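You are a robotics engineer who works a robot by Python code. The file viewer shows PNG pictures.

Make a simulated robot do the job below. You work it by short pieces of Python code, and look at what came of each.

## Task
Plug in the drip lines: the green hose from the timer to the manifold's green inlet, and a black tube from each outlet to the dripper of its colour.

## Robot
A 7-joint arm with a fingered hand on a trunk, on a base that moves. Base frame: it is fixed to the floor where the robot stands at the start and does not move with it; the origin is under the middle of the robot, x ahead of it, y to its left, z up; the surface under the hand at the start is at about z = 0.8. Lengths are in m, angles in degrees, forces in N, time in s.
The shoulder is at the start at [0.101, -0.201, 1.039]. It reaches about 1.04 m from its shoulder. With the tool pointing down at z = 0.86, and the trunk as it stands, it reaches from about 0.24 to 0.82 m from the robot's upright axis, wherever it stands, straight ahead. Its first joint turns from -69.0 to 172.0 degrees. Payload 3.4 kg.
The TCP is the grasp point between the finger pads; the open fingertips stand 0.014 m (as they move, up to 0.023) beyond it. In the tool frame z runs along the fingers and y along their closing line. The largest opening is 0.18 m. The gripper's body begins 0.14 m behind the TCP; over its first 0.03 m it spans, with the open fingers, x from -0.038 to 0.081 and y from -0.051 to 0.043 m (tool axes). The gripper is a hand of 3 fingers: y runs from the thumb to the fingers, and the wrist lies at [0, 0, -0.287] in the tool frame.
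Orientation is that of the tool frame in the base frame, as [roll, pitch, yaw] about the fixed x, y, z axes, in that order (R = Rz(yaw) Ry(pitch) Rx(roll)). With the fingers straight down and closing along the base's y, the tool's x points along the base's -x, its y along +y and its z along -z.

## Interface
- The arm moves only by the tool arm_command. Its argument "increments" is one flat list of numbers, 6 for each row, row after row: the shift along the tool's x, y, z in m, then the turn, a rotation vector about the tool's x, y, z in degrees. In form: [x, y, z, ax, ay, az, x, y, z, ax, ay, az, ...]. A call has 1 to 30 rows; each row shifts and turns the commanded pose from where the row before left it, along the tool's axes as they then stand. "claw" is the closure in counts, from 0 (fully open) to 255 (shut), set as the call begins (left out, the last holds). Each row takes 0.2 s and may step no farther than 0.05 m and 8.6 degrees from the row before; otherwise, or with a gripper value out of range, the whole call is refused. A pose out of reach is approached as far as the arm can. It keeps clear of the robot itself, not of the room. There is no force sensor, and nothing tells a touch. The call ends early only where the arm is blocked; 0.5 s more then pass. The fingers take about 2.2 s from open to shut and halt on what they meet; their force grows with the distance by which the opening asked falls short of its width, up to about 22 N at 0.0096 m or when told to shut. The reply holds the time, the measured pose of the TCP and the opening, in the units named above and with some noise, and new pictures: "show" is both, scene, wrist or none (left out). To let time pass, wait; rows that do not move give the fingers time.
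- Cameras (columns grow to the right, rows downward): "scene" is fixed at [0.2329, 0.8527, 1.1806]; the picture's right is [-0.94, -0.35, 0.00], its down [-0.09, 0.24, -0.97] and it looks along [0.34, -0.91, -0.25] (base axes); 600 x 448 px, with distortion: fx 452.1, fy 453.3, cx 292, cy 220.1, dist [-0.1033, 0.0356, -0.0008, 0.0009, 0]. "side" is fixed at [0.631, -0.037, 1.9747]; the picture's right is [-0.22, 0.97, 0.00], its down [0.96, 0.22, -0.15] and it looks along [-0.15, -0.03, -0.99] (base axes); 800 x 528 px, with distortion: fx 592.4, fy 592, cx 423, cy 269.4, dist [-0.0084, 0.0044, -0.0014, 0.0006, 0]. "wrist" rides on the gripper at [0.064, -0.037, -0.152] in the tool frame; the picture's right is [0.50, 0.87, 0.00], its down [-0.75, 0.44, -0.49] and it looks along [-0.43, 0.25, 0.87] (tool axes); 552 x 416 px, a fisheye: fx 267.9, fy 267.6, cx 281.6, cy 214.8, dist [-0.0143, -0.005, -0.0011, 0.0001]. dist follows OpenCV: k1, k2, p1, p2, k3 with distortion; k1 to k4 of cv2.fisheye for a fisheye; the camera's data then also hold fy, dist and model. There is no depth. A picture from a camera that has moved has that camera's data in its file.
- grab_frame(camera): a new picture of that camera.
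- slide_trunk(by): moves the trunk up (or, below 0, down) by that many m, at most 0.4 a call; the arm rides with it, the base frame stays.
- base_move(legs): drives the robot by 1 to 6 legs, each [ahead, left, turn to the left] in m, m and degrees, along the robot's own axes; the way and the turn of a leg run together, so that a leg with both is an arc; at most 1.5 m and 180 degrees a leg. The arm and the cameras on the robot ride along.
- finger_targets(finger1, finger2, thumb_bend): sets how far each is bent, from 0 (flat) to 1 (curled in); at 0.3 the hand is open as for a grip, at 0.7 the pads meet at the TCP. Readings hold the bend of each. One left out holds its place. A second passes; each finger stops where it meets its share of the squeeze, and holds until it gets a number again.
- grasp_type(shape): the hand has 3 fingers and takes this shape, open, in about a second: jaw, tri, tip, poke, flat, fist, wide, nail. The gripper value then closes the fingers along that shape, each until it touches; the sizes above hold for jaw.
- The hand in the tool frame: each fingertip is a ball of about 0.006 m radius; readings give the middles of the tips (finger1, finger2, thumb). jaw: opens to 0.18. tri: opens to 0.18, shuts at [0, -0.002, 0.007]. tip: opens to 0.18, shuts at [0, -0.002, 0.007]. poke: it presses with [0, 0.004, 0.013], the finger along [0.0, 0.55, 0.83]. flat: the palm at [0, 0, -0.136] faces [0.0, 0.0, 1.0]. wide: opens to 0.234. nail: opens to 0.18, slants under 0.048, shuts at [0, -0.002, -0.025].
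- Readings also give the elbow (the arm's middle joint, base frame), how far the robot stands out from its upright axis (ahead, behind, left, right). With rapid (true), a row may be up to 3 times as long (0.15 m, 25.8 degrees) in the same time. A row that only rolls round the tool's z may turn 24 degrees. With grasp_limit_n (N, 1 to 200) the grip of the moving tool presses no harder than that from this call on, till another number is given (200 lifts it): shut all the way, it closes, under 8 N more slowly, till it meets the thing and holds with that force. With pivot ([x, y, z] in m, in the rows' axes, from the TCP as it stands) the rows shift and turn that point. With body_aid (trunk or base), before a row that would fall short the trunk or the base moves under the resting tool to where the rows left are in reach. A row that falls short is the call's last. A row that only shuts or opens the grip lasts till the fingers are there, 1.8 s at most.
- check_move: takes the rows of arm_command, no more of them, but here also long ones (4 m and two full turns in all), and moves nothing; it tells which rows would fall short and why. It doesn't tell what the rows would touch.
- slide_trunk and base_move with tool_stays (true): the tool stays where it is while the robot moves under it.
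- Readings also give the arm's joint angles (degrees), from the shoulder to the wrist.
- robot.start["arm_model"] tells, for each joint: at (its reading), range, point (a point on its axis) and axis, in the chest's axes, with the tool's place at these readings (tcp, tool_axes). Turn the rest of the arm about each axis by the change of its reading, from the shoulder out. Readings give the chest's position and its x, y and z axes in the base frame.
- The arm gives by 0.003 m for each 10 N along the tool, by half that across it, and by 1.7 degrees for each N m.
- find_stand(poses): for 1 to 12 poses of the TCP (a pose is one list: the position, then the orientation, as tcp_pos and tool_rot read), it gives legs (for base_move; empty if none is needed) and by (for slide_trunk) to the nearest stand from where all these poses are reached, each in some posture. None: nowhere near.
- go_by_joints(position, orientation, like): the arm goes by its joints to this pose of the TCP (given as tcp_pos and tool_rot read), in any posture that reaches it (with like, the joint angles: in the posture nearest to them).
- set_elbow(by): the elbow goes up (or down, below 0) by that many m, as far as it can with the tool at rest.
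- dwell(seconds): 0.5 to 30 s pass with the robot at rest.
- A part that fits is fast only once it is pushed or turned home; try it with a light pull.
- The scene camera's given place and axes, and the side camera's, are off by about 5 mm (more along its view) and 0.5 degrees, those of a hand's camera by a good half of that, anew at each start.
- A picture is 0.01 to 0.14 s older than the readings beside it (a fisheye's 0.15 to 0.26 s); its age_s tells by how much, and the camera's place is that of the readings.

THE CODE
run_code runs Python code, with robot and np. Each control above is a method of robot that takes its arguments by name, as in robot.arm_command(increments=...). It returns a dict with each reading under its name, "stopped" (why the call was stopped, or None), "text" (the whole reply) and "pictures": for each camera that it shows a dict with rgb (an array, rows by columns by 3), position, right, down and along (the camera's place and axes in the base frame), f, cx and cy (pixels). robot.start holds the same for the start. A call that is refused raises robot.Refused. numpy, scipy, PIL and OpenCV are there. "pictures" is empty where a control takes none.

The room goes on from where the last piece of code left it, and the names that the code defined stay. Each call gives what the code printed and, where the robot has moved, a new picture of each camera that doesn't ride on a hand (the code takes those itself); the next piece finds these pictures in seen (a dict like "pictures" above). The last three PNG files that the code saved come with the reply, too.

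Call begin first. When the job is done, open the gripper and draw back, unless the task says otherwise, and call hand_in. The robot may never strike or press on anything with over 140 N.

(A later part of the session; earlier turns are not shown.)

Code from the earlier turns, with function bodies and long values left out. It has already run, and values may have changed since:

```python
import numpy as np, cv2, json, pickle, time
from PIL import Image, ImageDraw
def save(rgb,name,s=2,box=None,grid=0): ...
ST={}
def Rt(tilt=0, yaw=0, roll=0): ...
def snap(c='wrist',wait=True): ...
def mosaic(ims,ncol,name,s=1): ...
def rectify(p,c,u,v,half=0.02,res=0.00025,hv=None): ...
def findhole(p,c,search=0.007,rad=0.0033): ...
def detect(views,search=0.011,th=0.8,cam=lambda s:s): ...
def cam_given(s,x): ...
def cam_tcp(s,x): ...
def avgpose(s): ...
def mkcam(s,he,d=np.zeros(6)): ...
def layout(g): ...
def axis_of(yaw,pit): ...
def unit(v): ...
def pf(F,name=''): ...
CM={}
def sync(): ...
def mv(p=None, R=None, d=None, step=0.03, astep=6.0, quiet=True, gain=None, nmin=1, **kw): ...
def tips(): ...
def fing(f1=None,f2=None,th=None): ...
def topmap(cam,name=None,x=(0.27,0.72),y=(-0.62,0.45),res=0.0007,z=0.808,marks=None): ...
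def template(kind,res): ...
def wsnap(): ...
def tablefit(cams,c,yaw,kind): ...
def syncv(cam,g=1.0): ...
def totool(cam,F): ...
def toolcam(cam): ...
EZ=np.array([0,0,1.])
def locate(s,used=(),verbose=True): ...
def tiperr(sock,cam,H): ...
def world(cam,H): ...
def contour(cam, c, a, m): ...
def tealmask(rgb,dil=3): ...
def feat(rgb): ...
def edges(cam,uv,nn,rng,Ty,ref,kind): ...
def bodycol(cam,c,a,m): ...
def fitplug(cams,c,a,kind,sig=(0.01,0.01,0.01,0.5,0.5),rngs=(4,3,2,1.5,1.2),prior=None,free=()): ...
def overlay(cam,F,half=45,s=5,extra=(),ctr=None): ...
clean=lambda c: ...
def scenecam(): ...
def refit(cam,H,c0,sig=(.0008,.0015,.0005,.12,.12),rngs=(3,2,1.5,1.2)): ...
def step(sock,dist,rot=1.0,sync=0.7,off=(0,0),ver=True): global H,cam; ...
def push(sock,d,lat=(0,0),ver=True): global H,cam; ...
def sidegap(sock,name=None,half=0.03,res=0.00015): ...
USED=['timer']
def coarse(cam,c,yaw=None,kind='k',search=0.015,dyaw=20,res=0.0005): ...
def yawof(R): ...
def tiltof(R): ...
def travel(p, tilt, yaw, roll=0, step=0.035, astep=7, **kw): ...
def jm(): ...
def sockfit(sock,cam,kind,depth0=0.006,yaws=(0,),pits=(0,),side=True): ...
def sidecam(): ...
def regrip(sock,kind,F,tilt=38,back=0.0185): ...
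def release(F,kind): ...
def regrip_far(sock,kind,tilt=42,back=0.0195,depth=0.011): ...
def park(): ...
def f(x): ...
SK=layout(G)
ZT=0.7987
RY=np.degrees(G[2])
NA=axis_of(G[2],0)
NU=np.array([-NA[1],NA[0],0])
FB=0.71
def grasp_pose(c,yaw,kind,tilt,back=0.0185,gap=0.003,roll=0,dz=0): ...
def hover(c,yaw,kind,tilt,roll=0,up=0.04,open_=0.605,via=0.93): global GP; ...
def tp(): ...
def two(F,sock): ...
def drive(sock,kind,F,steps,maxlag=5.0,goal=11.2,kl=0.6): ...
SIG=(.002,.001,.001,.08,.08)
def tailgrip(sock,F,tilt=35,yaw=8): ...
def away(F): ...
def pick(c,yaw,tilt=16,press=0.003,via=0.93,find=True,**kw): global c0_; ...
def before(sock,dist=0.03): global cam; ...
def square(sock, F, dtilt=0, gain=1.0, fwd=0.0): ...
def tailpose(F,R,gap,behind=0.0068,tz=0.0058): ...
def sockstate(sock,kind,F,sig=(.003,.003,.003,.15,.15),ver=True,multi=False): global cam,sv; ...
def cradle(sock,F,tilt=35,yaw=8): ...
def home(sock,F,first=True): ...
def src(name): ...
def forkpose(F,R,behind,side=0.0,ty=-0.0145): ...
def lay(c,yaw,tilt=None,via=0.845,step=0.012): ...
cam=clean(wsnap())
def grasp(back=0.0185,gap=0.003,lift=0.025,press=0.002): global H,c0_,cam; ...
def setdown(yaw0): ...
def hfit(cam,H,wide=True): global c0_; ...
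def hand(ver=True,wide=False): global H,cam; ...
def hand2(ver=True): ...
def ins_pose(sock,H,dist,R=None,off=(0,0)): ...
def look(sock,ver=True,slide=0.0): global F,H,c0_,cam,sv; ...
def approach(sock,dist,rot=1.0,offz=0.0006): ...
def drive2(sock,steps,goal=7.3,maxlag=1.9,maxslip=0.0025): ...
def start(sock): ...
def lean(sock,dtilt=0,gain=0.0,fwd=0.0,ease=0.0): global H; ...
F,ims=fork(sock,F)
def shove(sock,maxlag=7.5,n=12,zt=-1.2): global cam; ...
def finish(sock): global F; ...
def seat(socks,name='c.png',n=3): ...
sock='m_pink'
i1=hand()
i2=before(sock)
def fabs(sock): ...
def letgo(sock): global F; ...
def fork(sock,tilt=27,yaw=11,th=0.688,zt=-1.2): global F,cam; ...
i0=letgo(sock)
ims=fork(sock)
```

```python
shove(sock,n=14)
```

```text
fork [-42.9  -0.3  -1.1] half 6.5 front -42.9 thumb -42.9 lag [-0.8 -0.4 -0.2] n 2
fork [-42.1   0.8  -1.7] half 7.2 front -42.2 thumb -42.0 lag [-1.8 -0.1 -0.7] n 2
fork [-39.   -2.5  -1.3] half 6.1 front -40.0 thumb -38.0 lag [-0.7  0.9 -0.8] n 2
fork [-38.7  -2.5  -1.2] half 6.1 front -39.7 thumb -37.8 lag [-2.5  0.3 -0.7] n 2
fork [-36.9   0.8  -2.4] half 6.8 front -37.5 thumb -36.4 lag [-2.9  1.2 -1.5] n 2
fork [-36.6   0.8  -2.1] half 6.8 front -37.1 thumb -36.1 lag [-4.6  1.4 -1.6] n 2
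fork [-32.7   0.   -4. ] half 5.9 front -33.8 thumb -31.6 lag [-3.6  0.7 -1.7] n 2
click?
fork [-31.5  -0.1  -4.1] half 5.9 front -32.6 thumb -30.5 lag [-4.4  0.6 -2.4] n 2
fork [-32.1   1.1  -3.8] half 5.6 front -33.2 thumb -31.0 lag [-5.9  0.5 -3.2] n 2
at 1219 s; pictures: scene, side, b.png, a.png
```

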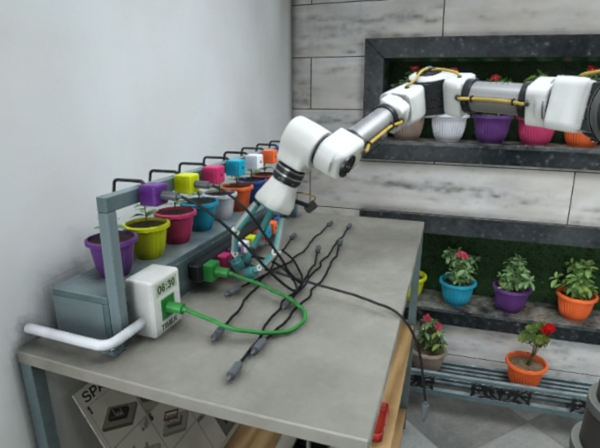

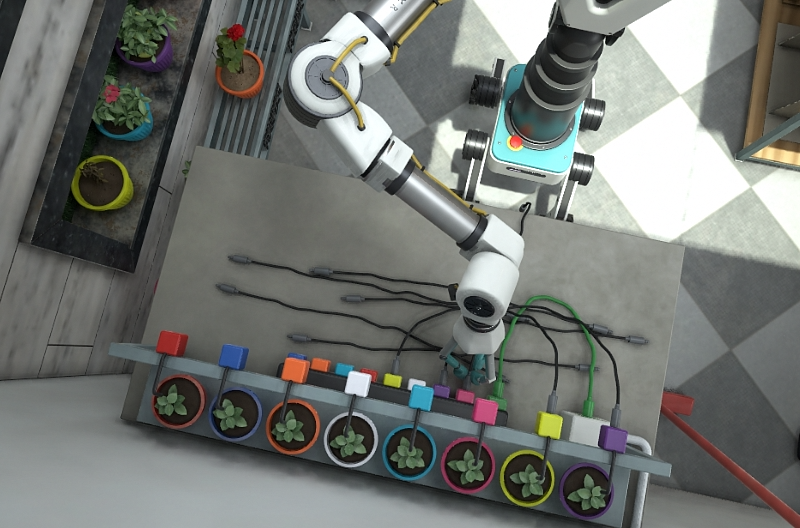

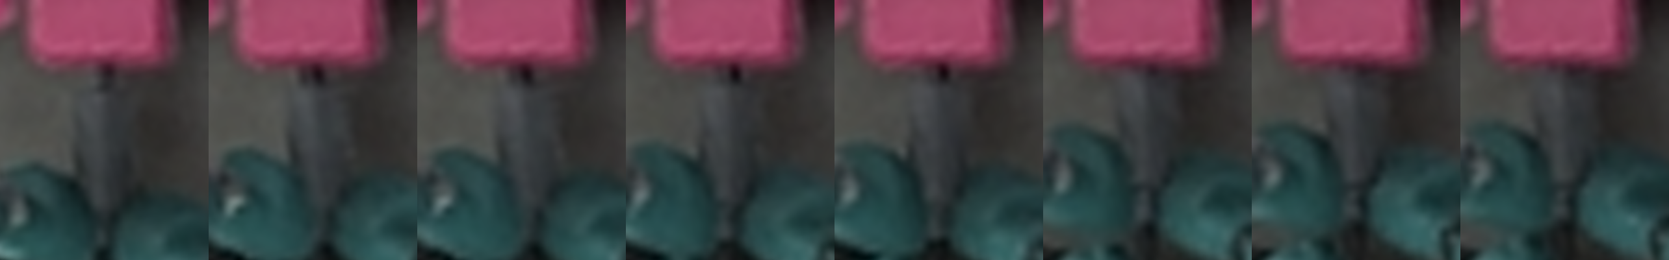

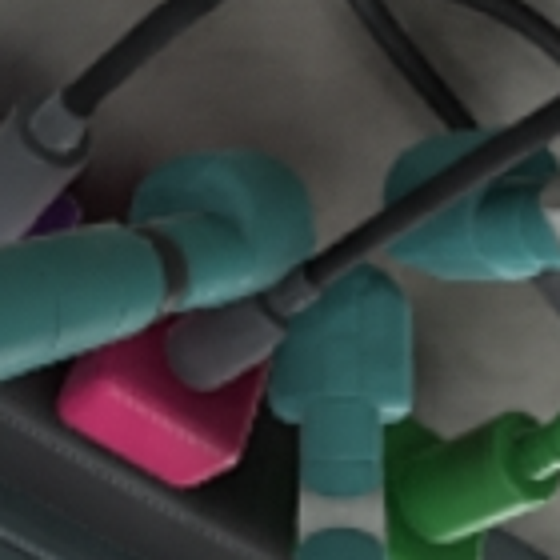

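```python
open('lib21.py','w').write('''
def finish(sock,up=0.13):
    lag=(locate(snap(),USED+[sock],verbose=False)['tp2']-CM['p'])
    mv(d=lag*[1,0.7,0.7]-NA*0.002,nmin=4,gain=0); fing(th=0.62); mv(d=CM['R']@[0,0.005,0],nmin=3,gain=0)
    mv(d=[-0.004,0,0.02],step=0.006,gain=0); mv(d=[-0.02,0,0.025],step=0.012,gain=0)
    if sock not in USED: USED.append(sock)
    seat([sock],'c.png',2)
''')
exec(compile(open('lib21.py').read(),'lib21.py','exec'))
finish(sock)
travel([0.55,-0.02,0.99],15,0); travel([0.42,-0.25,1.0],0,0)
topmap(sidecam(),'b.png',x=(0.2,0.72)); seat(['m_pink','m_purple'],'c.png')
sc_=scenecam(); Image.fromarray(sc_['rgb']).crop((130,150,470,448)).resize((1020,894),Image.BICUBIC).save('a.png')
```

```text
m_pink tail end 36.1 (contrast 25)
m_pink tail end 36.0 (contrast 54)
m_purple tail end 35.7 (contrast 53)
at 1235 s; pictures: scene, side, b.png, c.png, a.png
```

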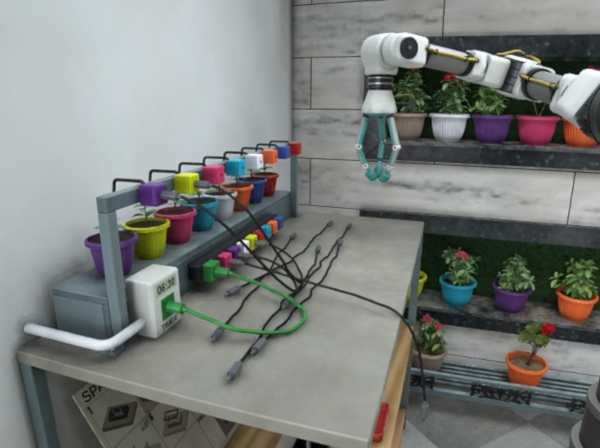

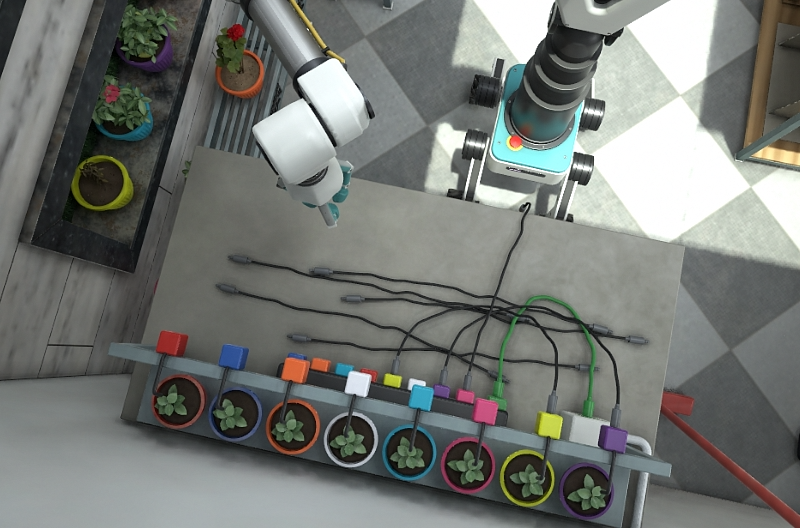

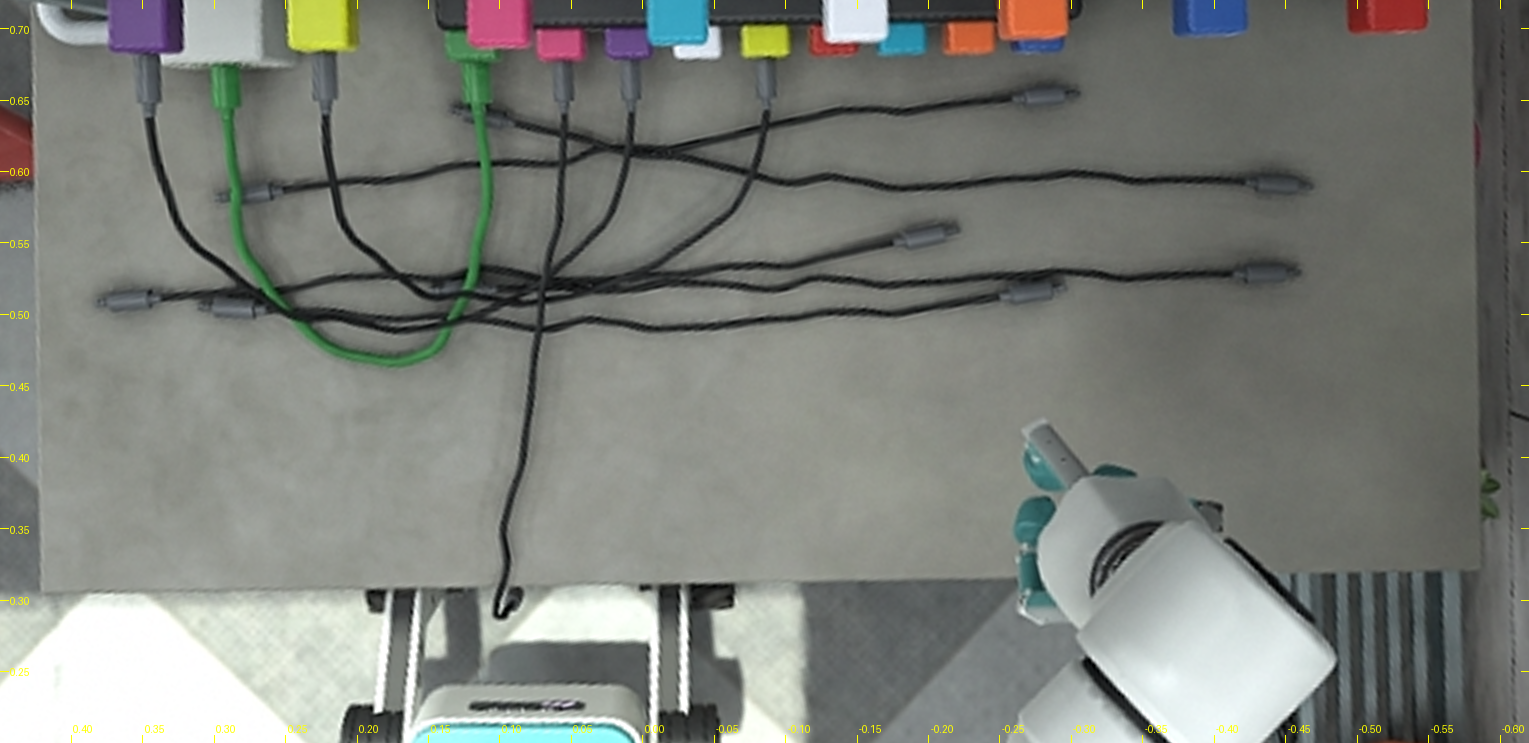

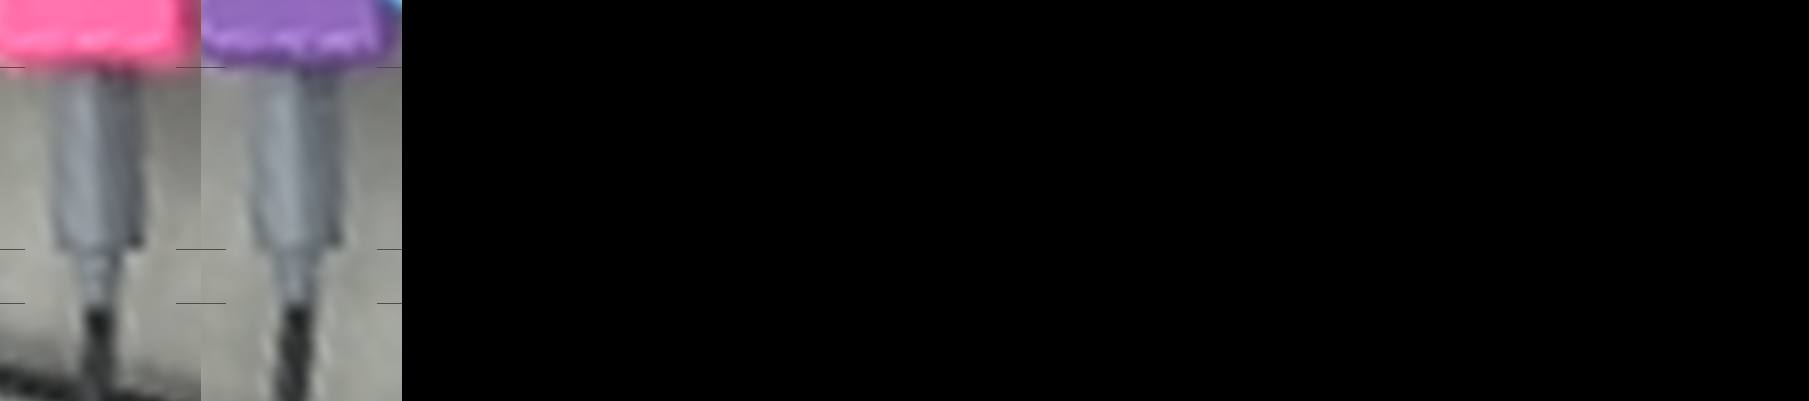

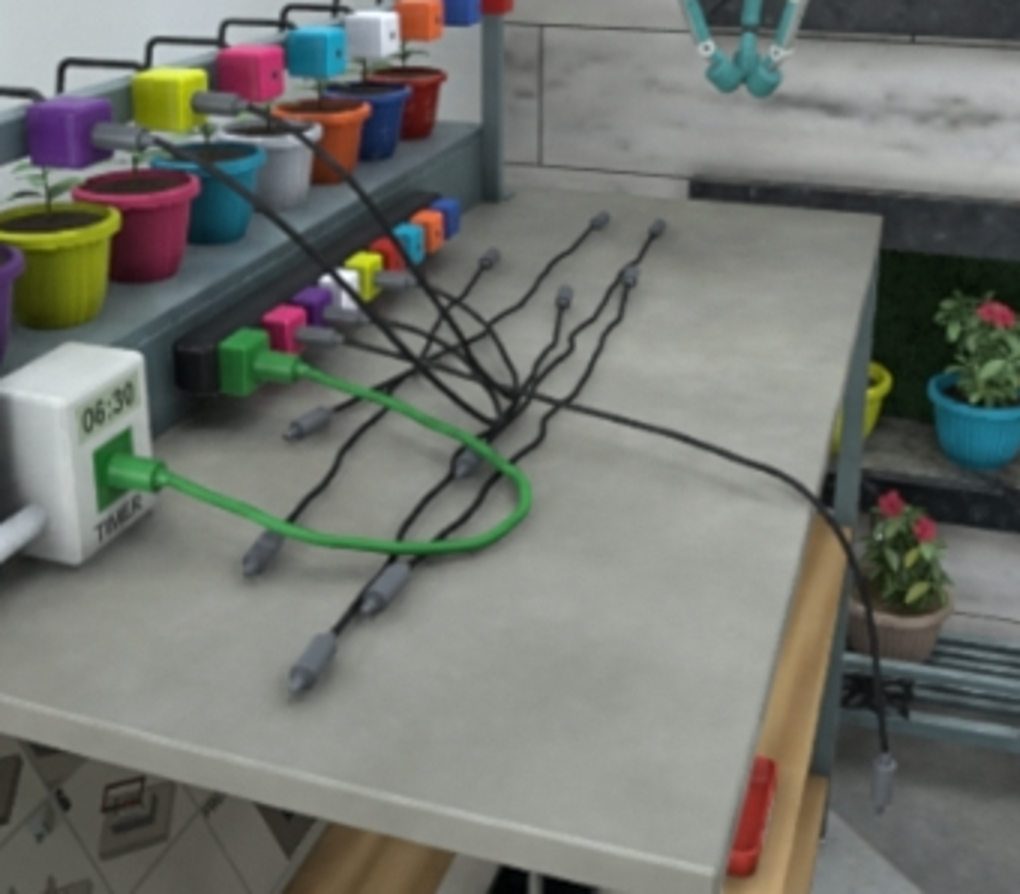

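```python
fing(FB,FB,0.595)
travel([0.40,0.098,0.93],0,0); mv([0.40,0.098,0.86],step=0.015); cam=wsnap(); syncv(cam); i1=cam['rgb'].copy()
mv([0.40,0.099,ZT+0.019],step=0.008,gain=0); cam=wsnap(); i2=cam['rgb'].copy(); print(jm())
sc_=scenecam()
mosaic([i1,i2],2,'a.png',1.3); Image.fromarray(sc_['rgb']).crop((280,230,440,360)).resize((800,650),Image.BICUBIC).save('b.png')
```

```text
(array([ 108.6,   29. , -113.5,  123.4,   90.2,  -69.8,    2. ]), np.float64(20.599999999999994))
at 1250 s; pictures: scene, side, a.png, b.png
```

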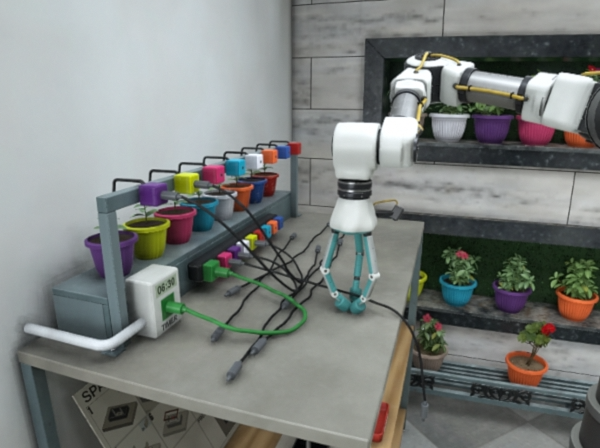

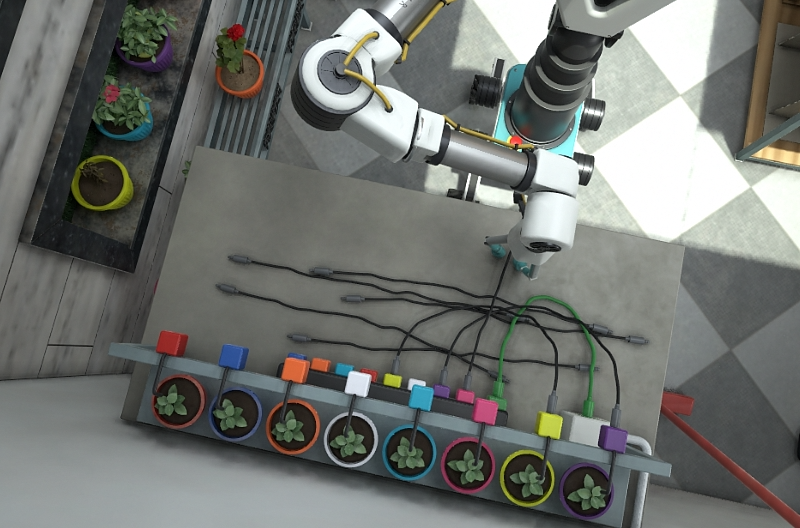

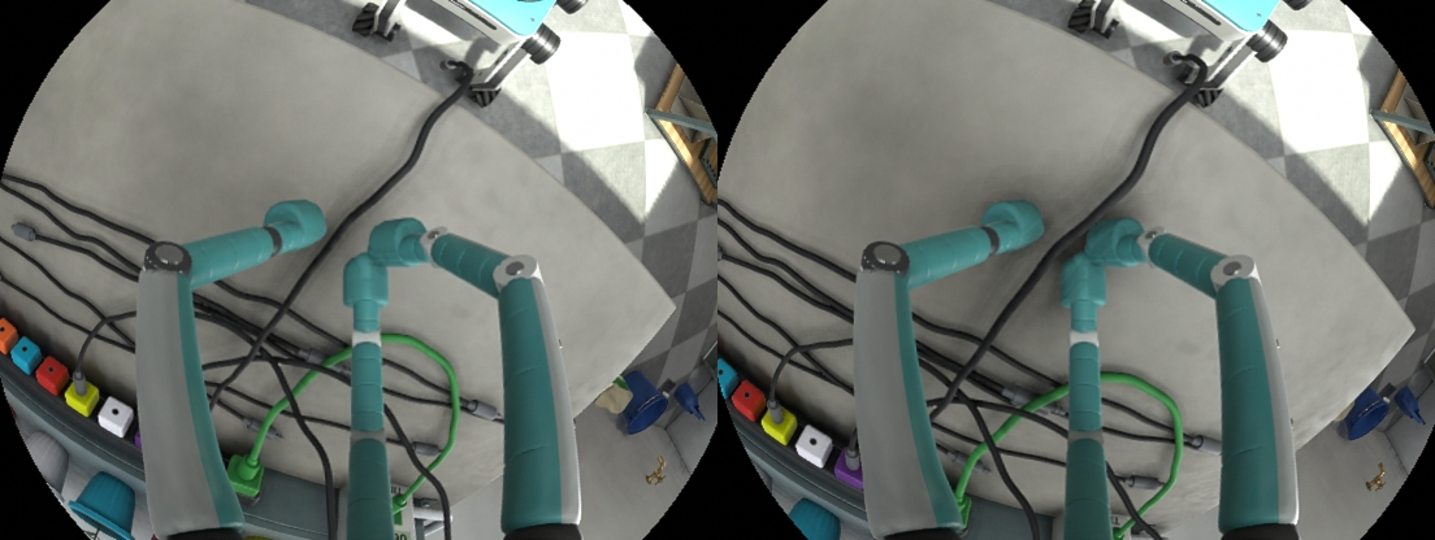

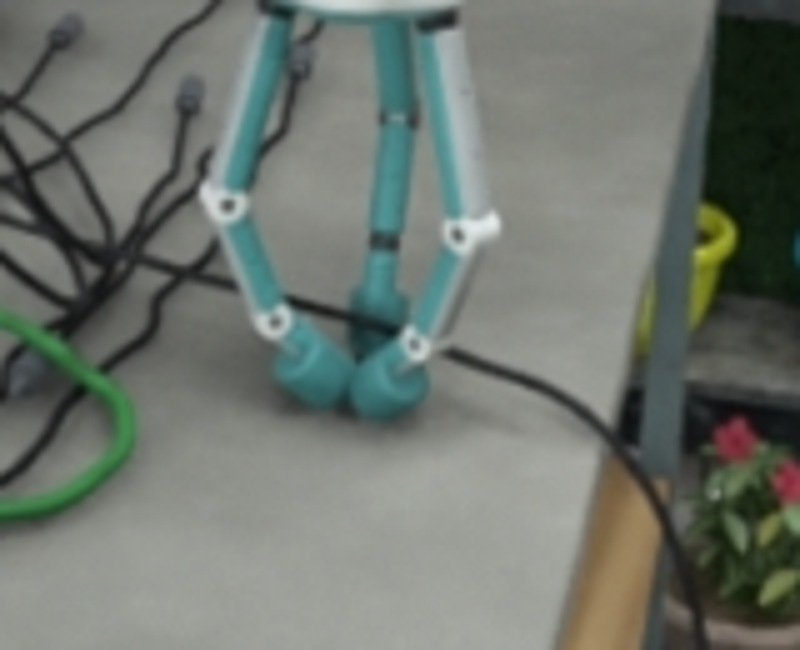

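```python
mv(d=[0,-0.008,0],nmin=2,gain=0); fing(th=0.72); print(tp(),ST['r']['bend'])
ims=[]
def scrop(box=(200,100,480,448),k=2):
    return np.array(Image.fromarray(scenecam()['rgb']).crop(box).resize(((box[2]-box[0])*k,(box[3]-box[1])*k),Image.BICUBIC))
mv([0.38,0.10,0.90],step=0.012); ims.append(scrop())
mv([0.37,0.12,1.0],step=0.012); ims.append(scrop()); print(jm(),tp())
mosaic(ims,3,'a.png',1); Image.fromarray(wsnap()['rgb']).save('b.png')
```

```text
[6.7, 4.4, 6.9, -3.9, 2.7, 7.2, 0.1, -5.9, 6.3] [0.7, 0.7, 0.7]
(array([123.1,  28.9, -98.6, 123.7, 113. , -81.7,   1. ]), np.float64(20.299999999999997)) [4.4, 4.2, 5.9, -7.1, 2.9, 7.5, 0.6, -6.9, 8.1]
at 1263 s; pictures: scene, side, a.png, b.png
```

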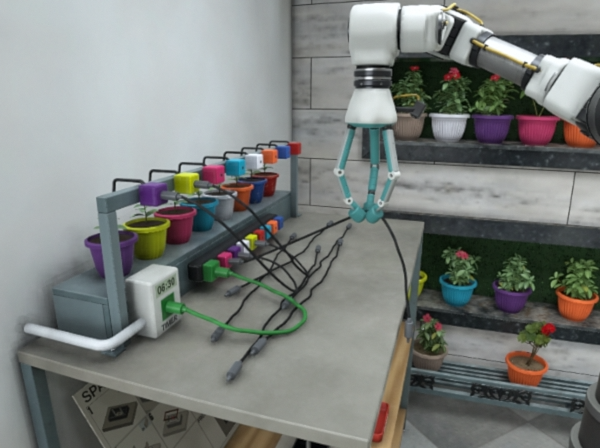

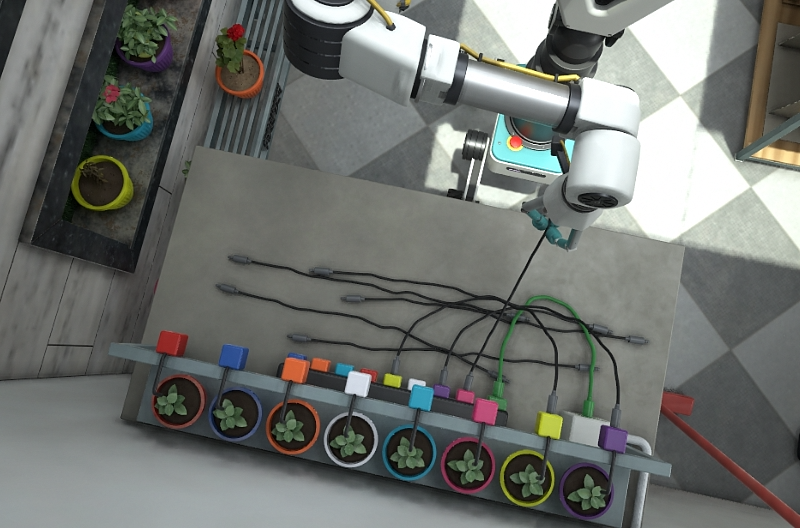

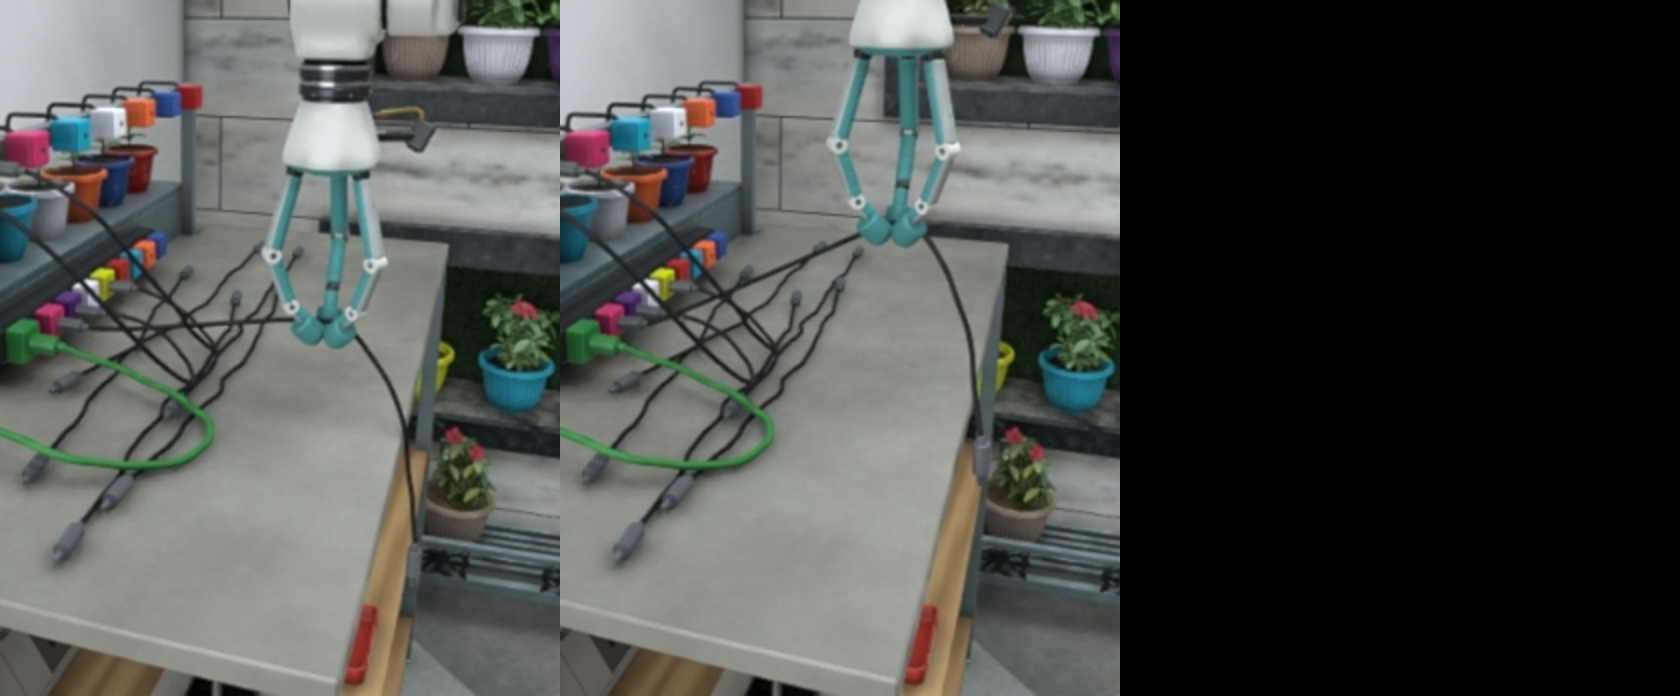

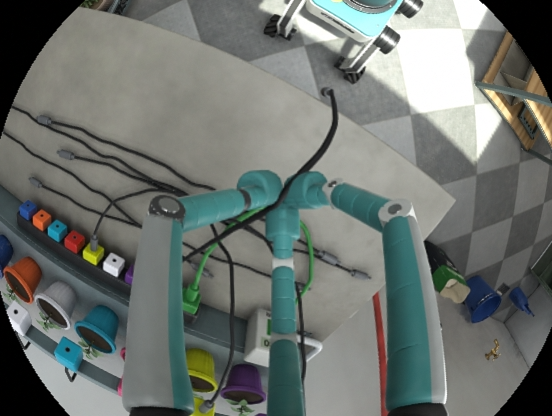

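```python
ims=[]
mv([0.37,0.08,1.055],step=0.012); ims.append(scrop())
travel([0.44,-0.10,1.07],0,55,step=0.012,astep=4); robot.dwell(seconds=1.5); ims.append(scrop()); print(jm(),tp())
mosaic(ims,3,'a.png',1); Image.fromarray(wsnap()['rgb']).save('b.png')
```

```text
(array([ 123.3,   53. ,  -92.3,  114.7,  113.1, -100.9,  -81.2]), np.float64(14.099999999999994)) [2.1, 5.2, 6.3, -7.4, 4.9, 8.4, -0.2, -7.0, 8.1]
at 1274 s; pictures: scene, side, a.png, b.png
```

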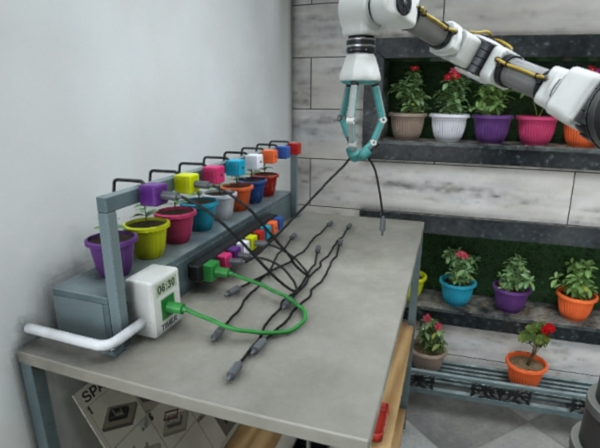

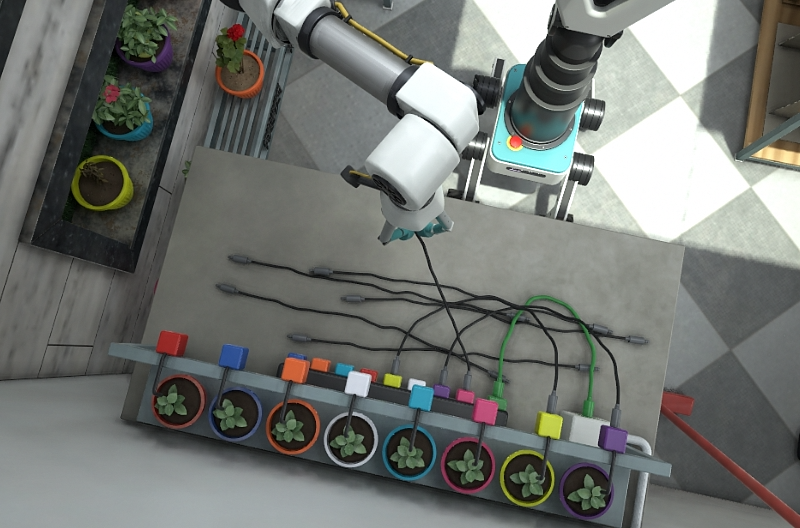

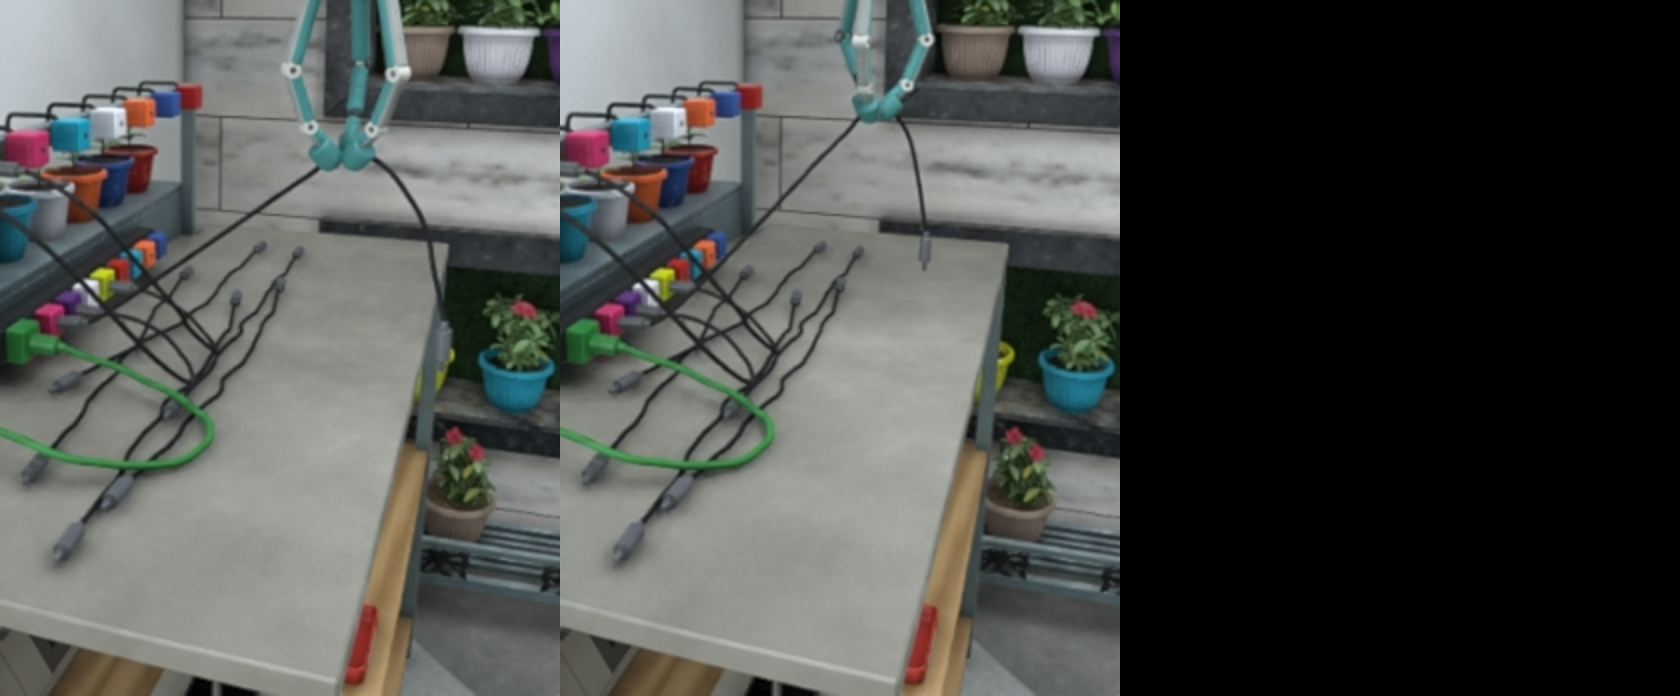

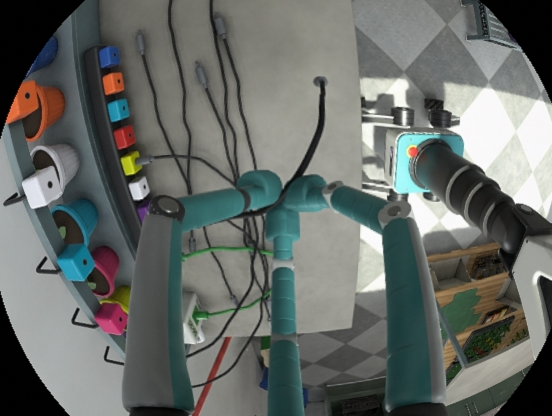

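```python
ims=[]
travel([0.46,-0.26,0.99],0,70,step=0.012,astep=4); robot.dwell(seconds=1.0); ims.append(scrop((260,130,460,330),3)); print(jm())
mv([0.46,-0.265,0.955],step=0.008); ims.append(scrop((260,130,460,330),3))
mv([0.455,-0.22,0.905],step=0.008); ims.append(scrop((260,130,460,330),3))
mosaic(ims,3,'a.png',1); Image.fromarray(wsnap()['rgb']).save('b.png')
```

```text
(array([ 110.7,   67.9,  -92.5,  109.7,   99.2,  -98.9, -117.7]), np.float64(16.099999999999994))
at 1285 s; pictures: scene, side, a.png, b.png
```

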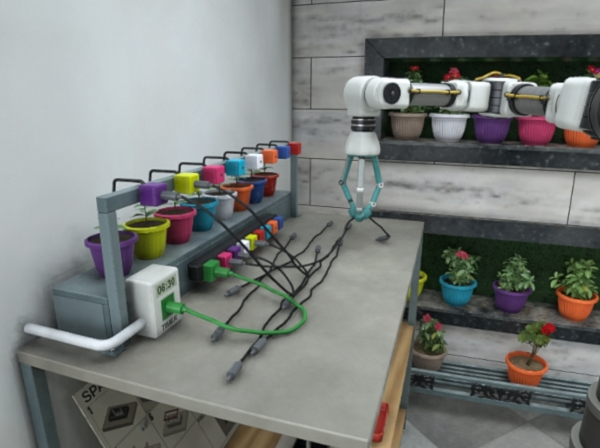

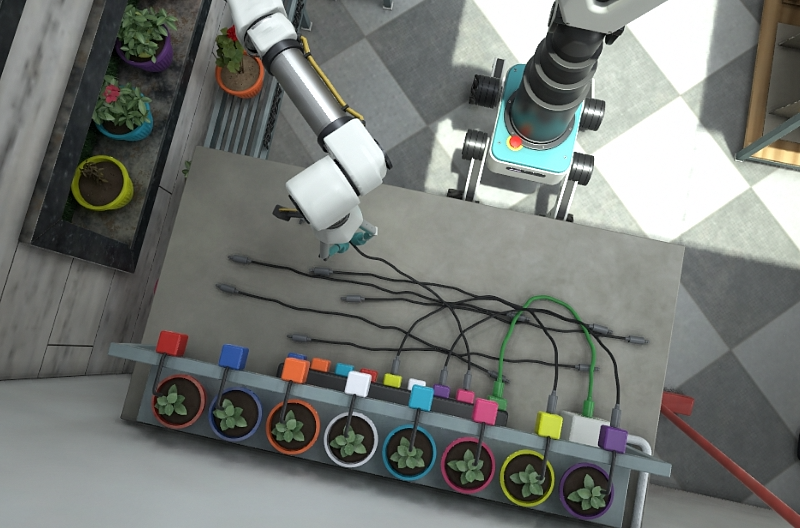

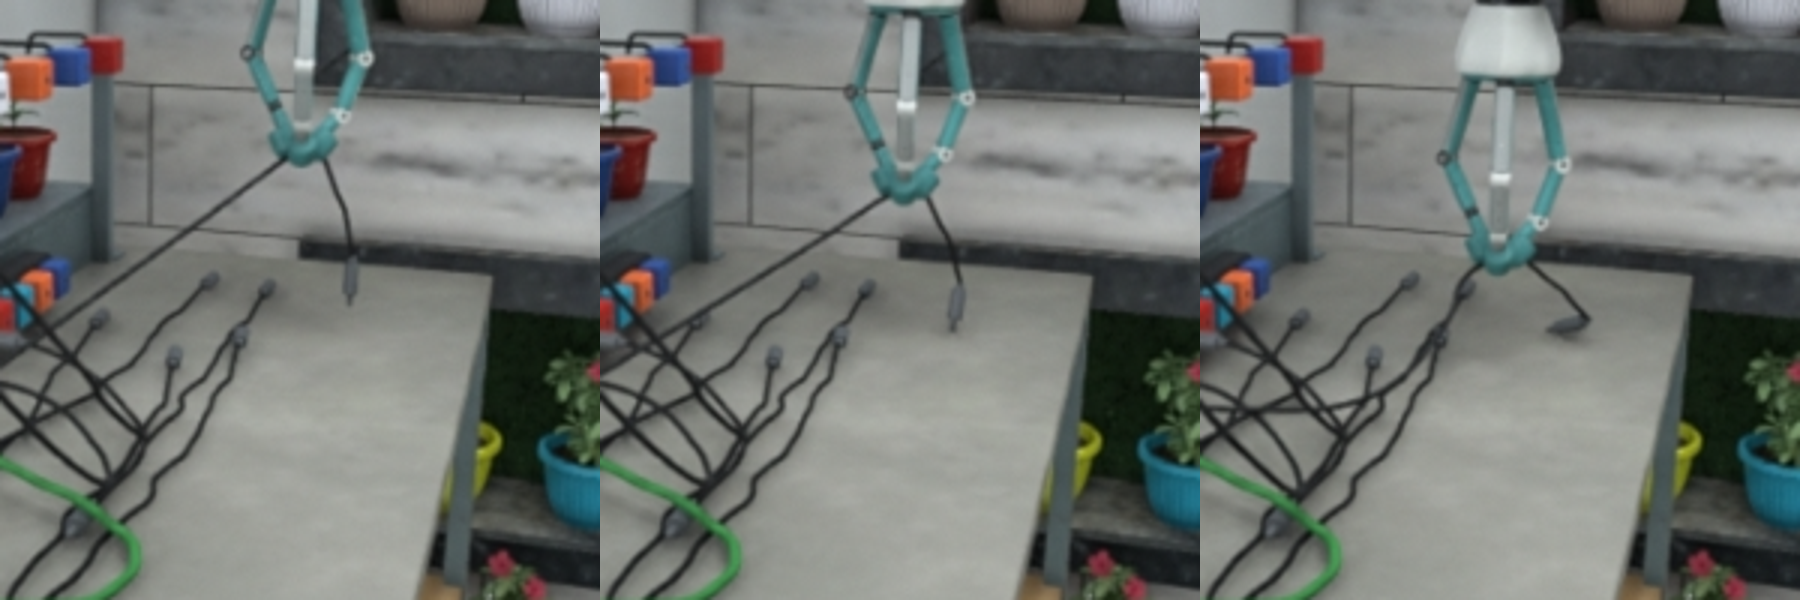

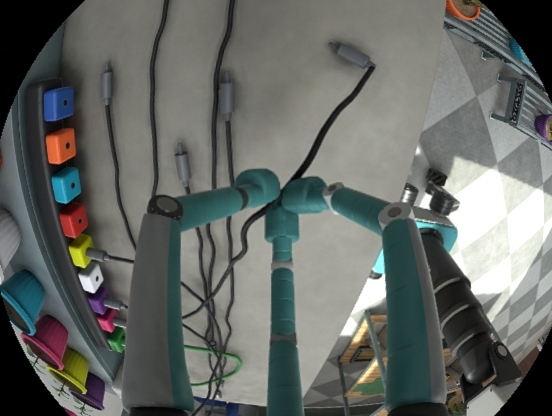

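```python
ims=[]
mv([0.45,-0.17,0.875],step=0.008); ims.append(wsnap()['rgb'])
mv([0.45,-0.125,0.835],step=0.008); ims.append(wsnap()['rgb'])
mosaic(ims,2,'a.png',1.3)
```

```text
at 1293 s; pictures: scene, side, a.png
```

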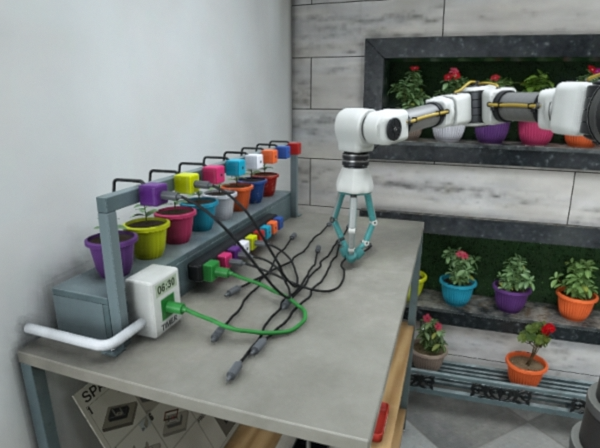

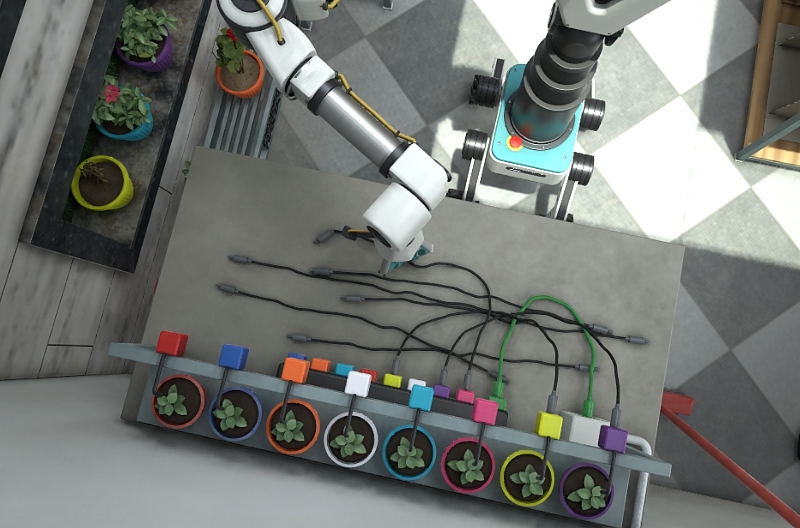

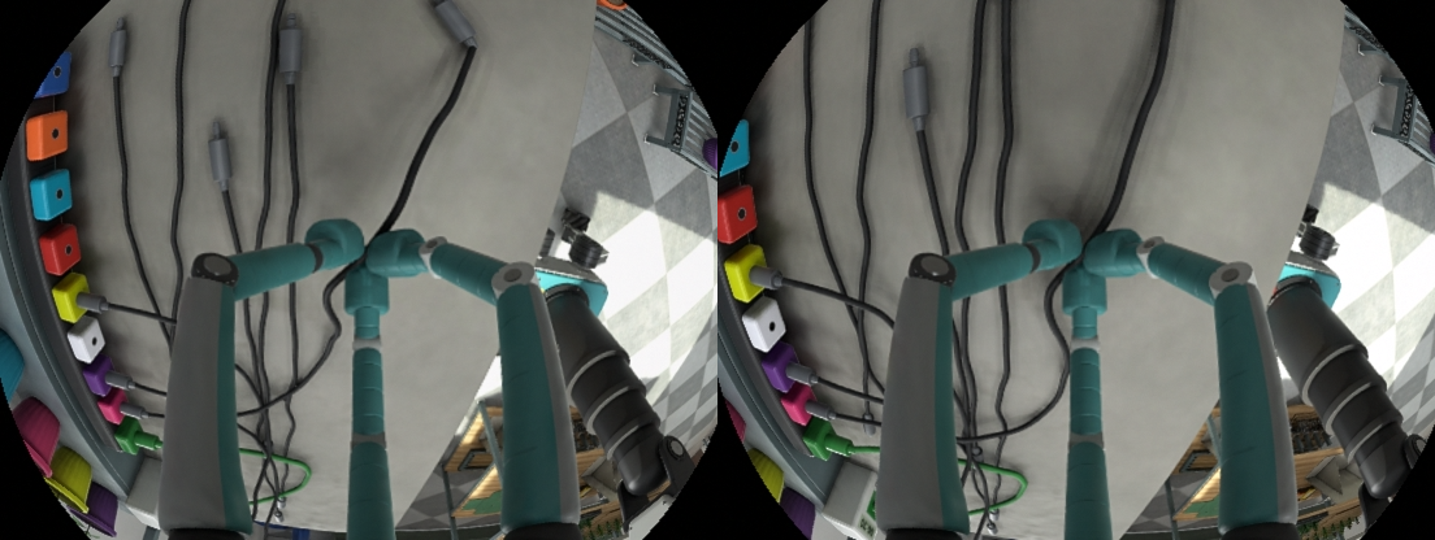

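```python
mv(d=[0,0,-0.012],step=0.006,gain=0); fing(th=0.59); mv(d=CM['R']@[0,0.012,0],step=0.006,gain=0); mv(d=[0,0,0.09],step=0.015,gain=0)
travel([0.45,-0.02,0.98],5,0); travel([0.40,0.15,1.0],10,0)
topmap(sidecam(),'b.png')
```

```text
at 1305 s; pictures: scene, side, b.png
```

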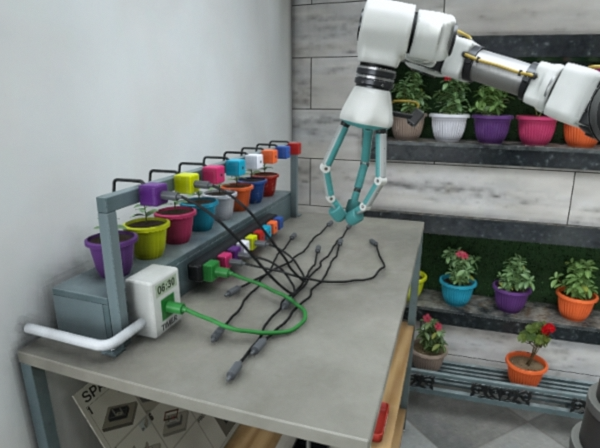

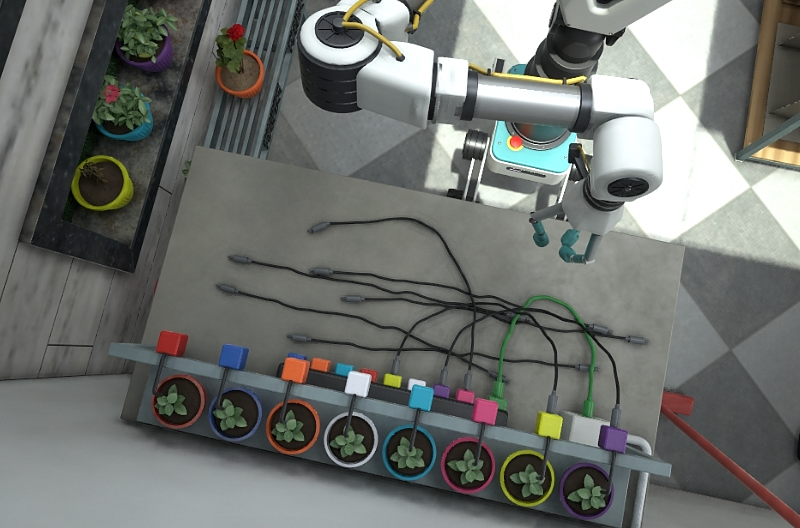

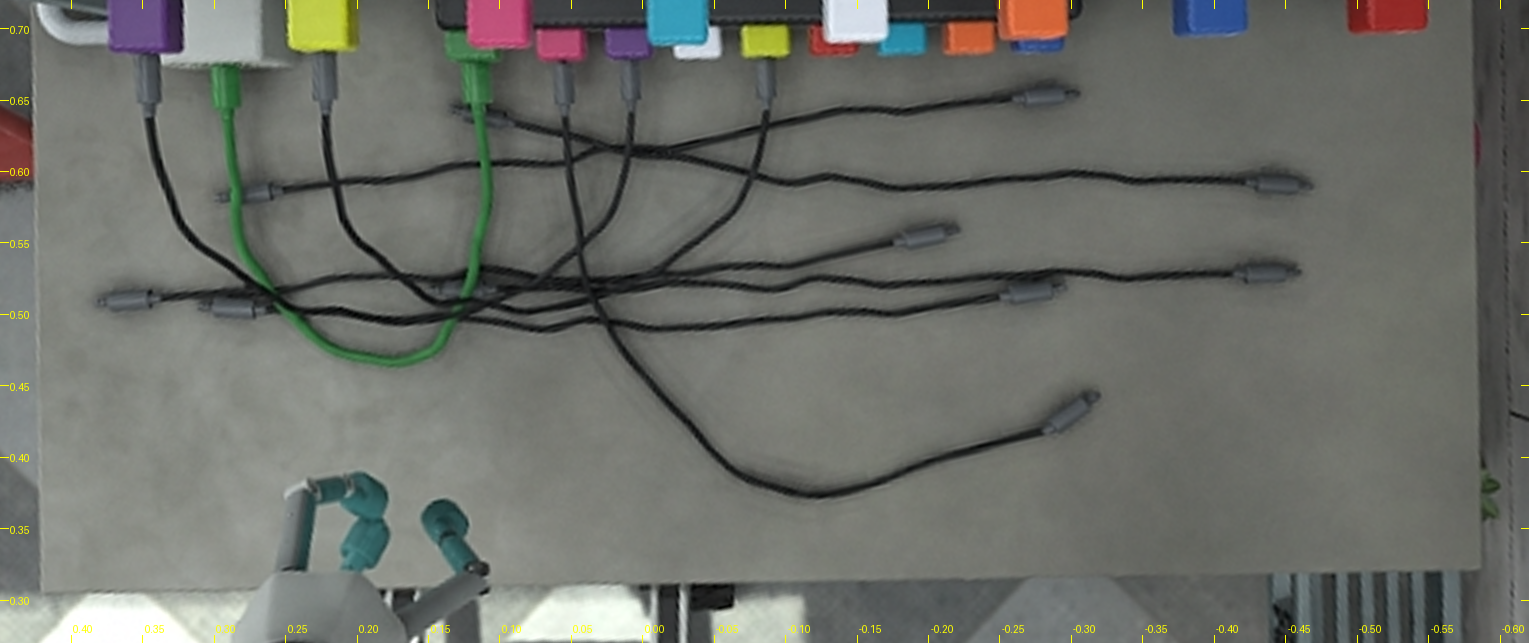

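```python
pick([0.431,-0.299],-54,tilt=17,roll=-7,press=0.004,via=0.95)
```

```text
side 0.086 [ 0.4295 -0.299   0.8055] -56.0
hover c [ 0.4283 -0.2984  0.8056] yaw -55.1 pit 0.9 sd [0.12 0.14 0.2 ] [0.4 0.4] inl 38
score 0.088 shift [-1.2  0.6  0.1] J (array([ 107.8,   68.6, -112.7,  123.3,   73.7,  -90.8,   20.3]), np.float64(20.700000000000003)) elbow [0.1311, -0.4182, 1.1935]
down lag [-0.3 -0.6 -0.6]
in tool [ -2.4 -11.4  13.6] [-0.956 -0.     0.294] inl 29 tips [4.9, 1.6, 6.3, -6.4, 1.9, 6.9, 0.2, -29.3, 7.0]
press lag [-0.1 -0.3  0.5] [3.1, 0.8, 4.5, -7.3, 2.7, 6.6, 0.2, -29.3, 7.0]
closed lag [0.6 0.1 2.4] [4.2, 0.1, 5.3, -3.8, 1.2, 5.6, -0.1, -21.0, 10.1]
closed c [-0.0039 -0.0076  0.0116] yaw -180.2 pit 16.5 sd [0.45 0.19 0.94] [0.6 0.7] inl 9
lag [0.6 0.1 2.4] tips [4.2, 0.1, 5.3, -3.8, 1.2, 5.6, -0.1, -21.0, 10.1]
H [-3.8 -6.2 12.1] 179.3 9.1 inl 23 [5.4, 5.4, 6.8, -4.1, 4.1, 6.3, -0.6, -17.8, 10.0] Jm 20
span 22.6
at 1328 s; pictures: scene, side, a.png
```

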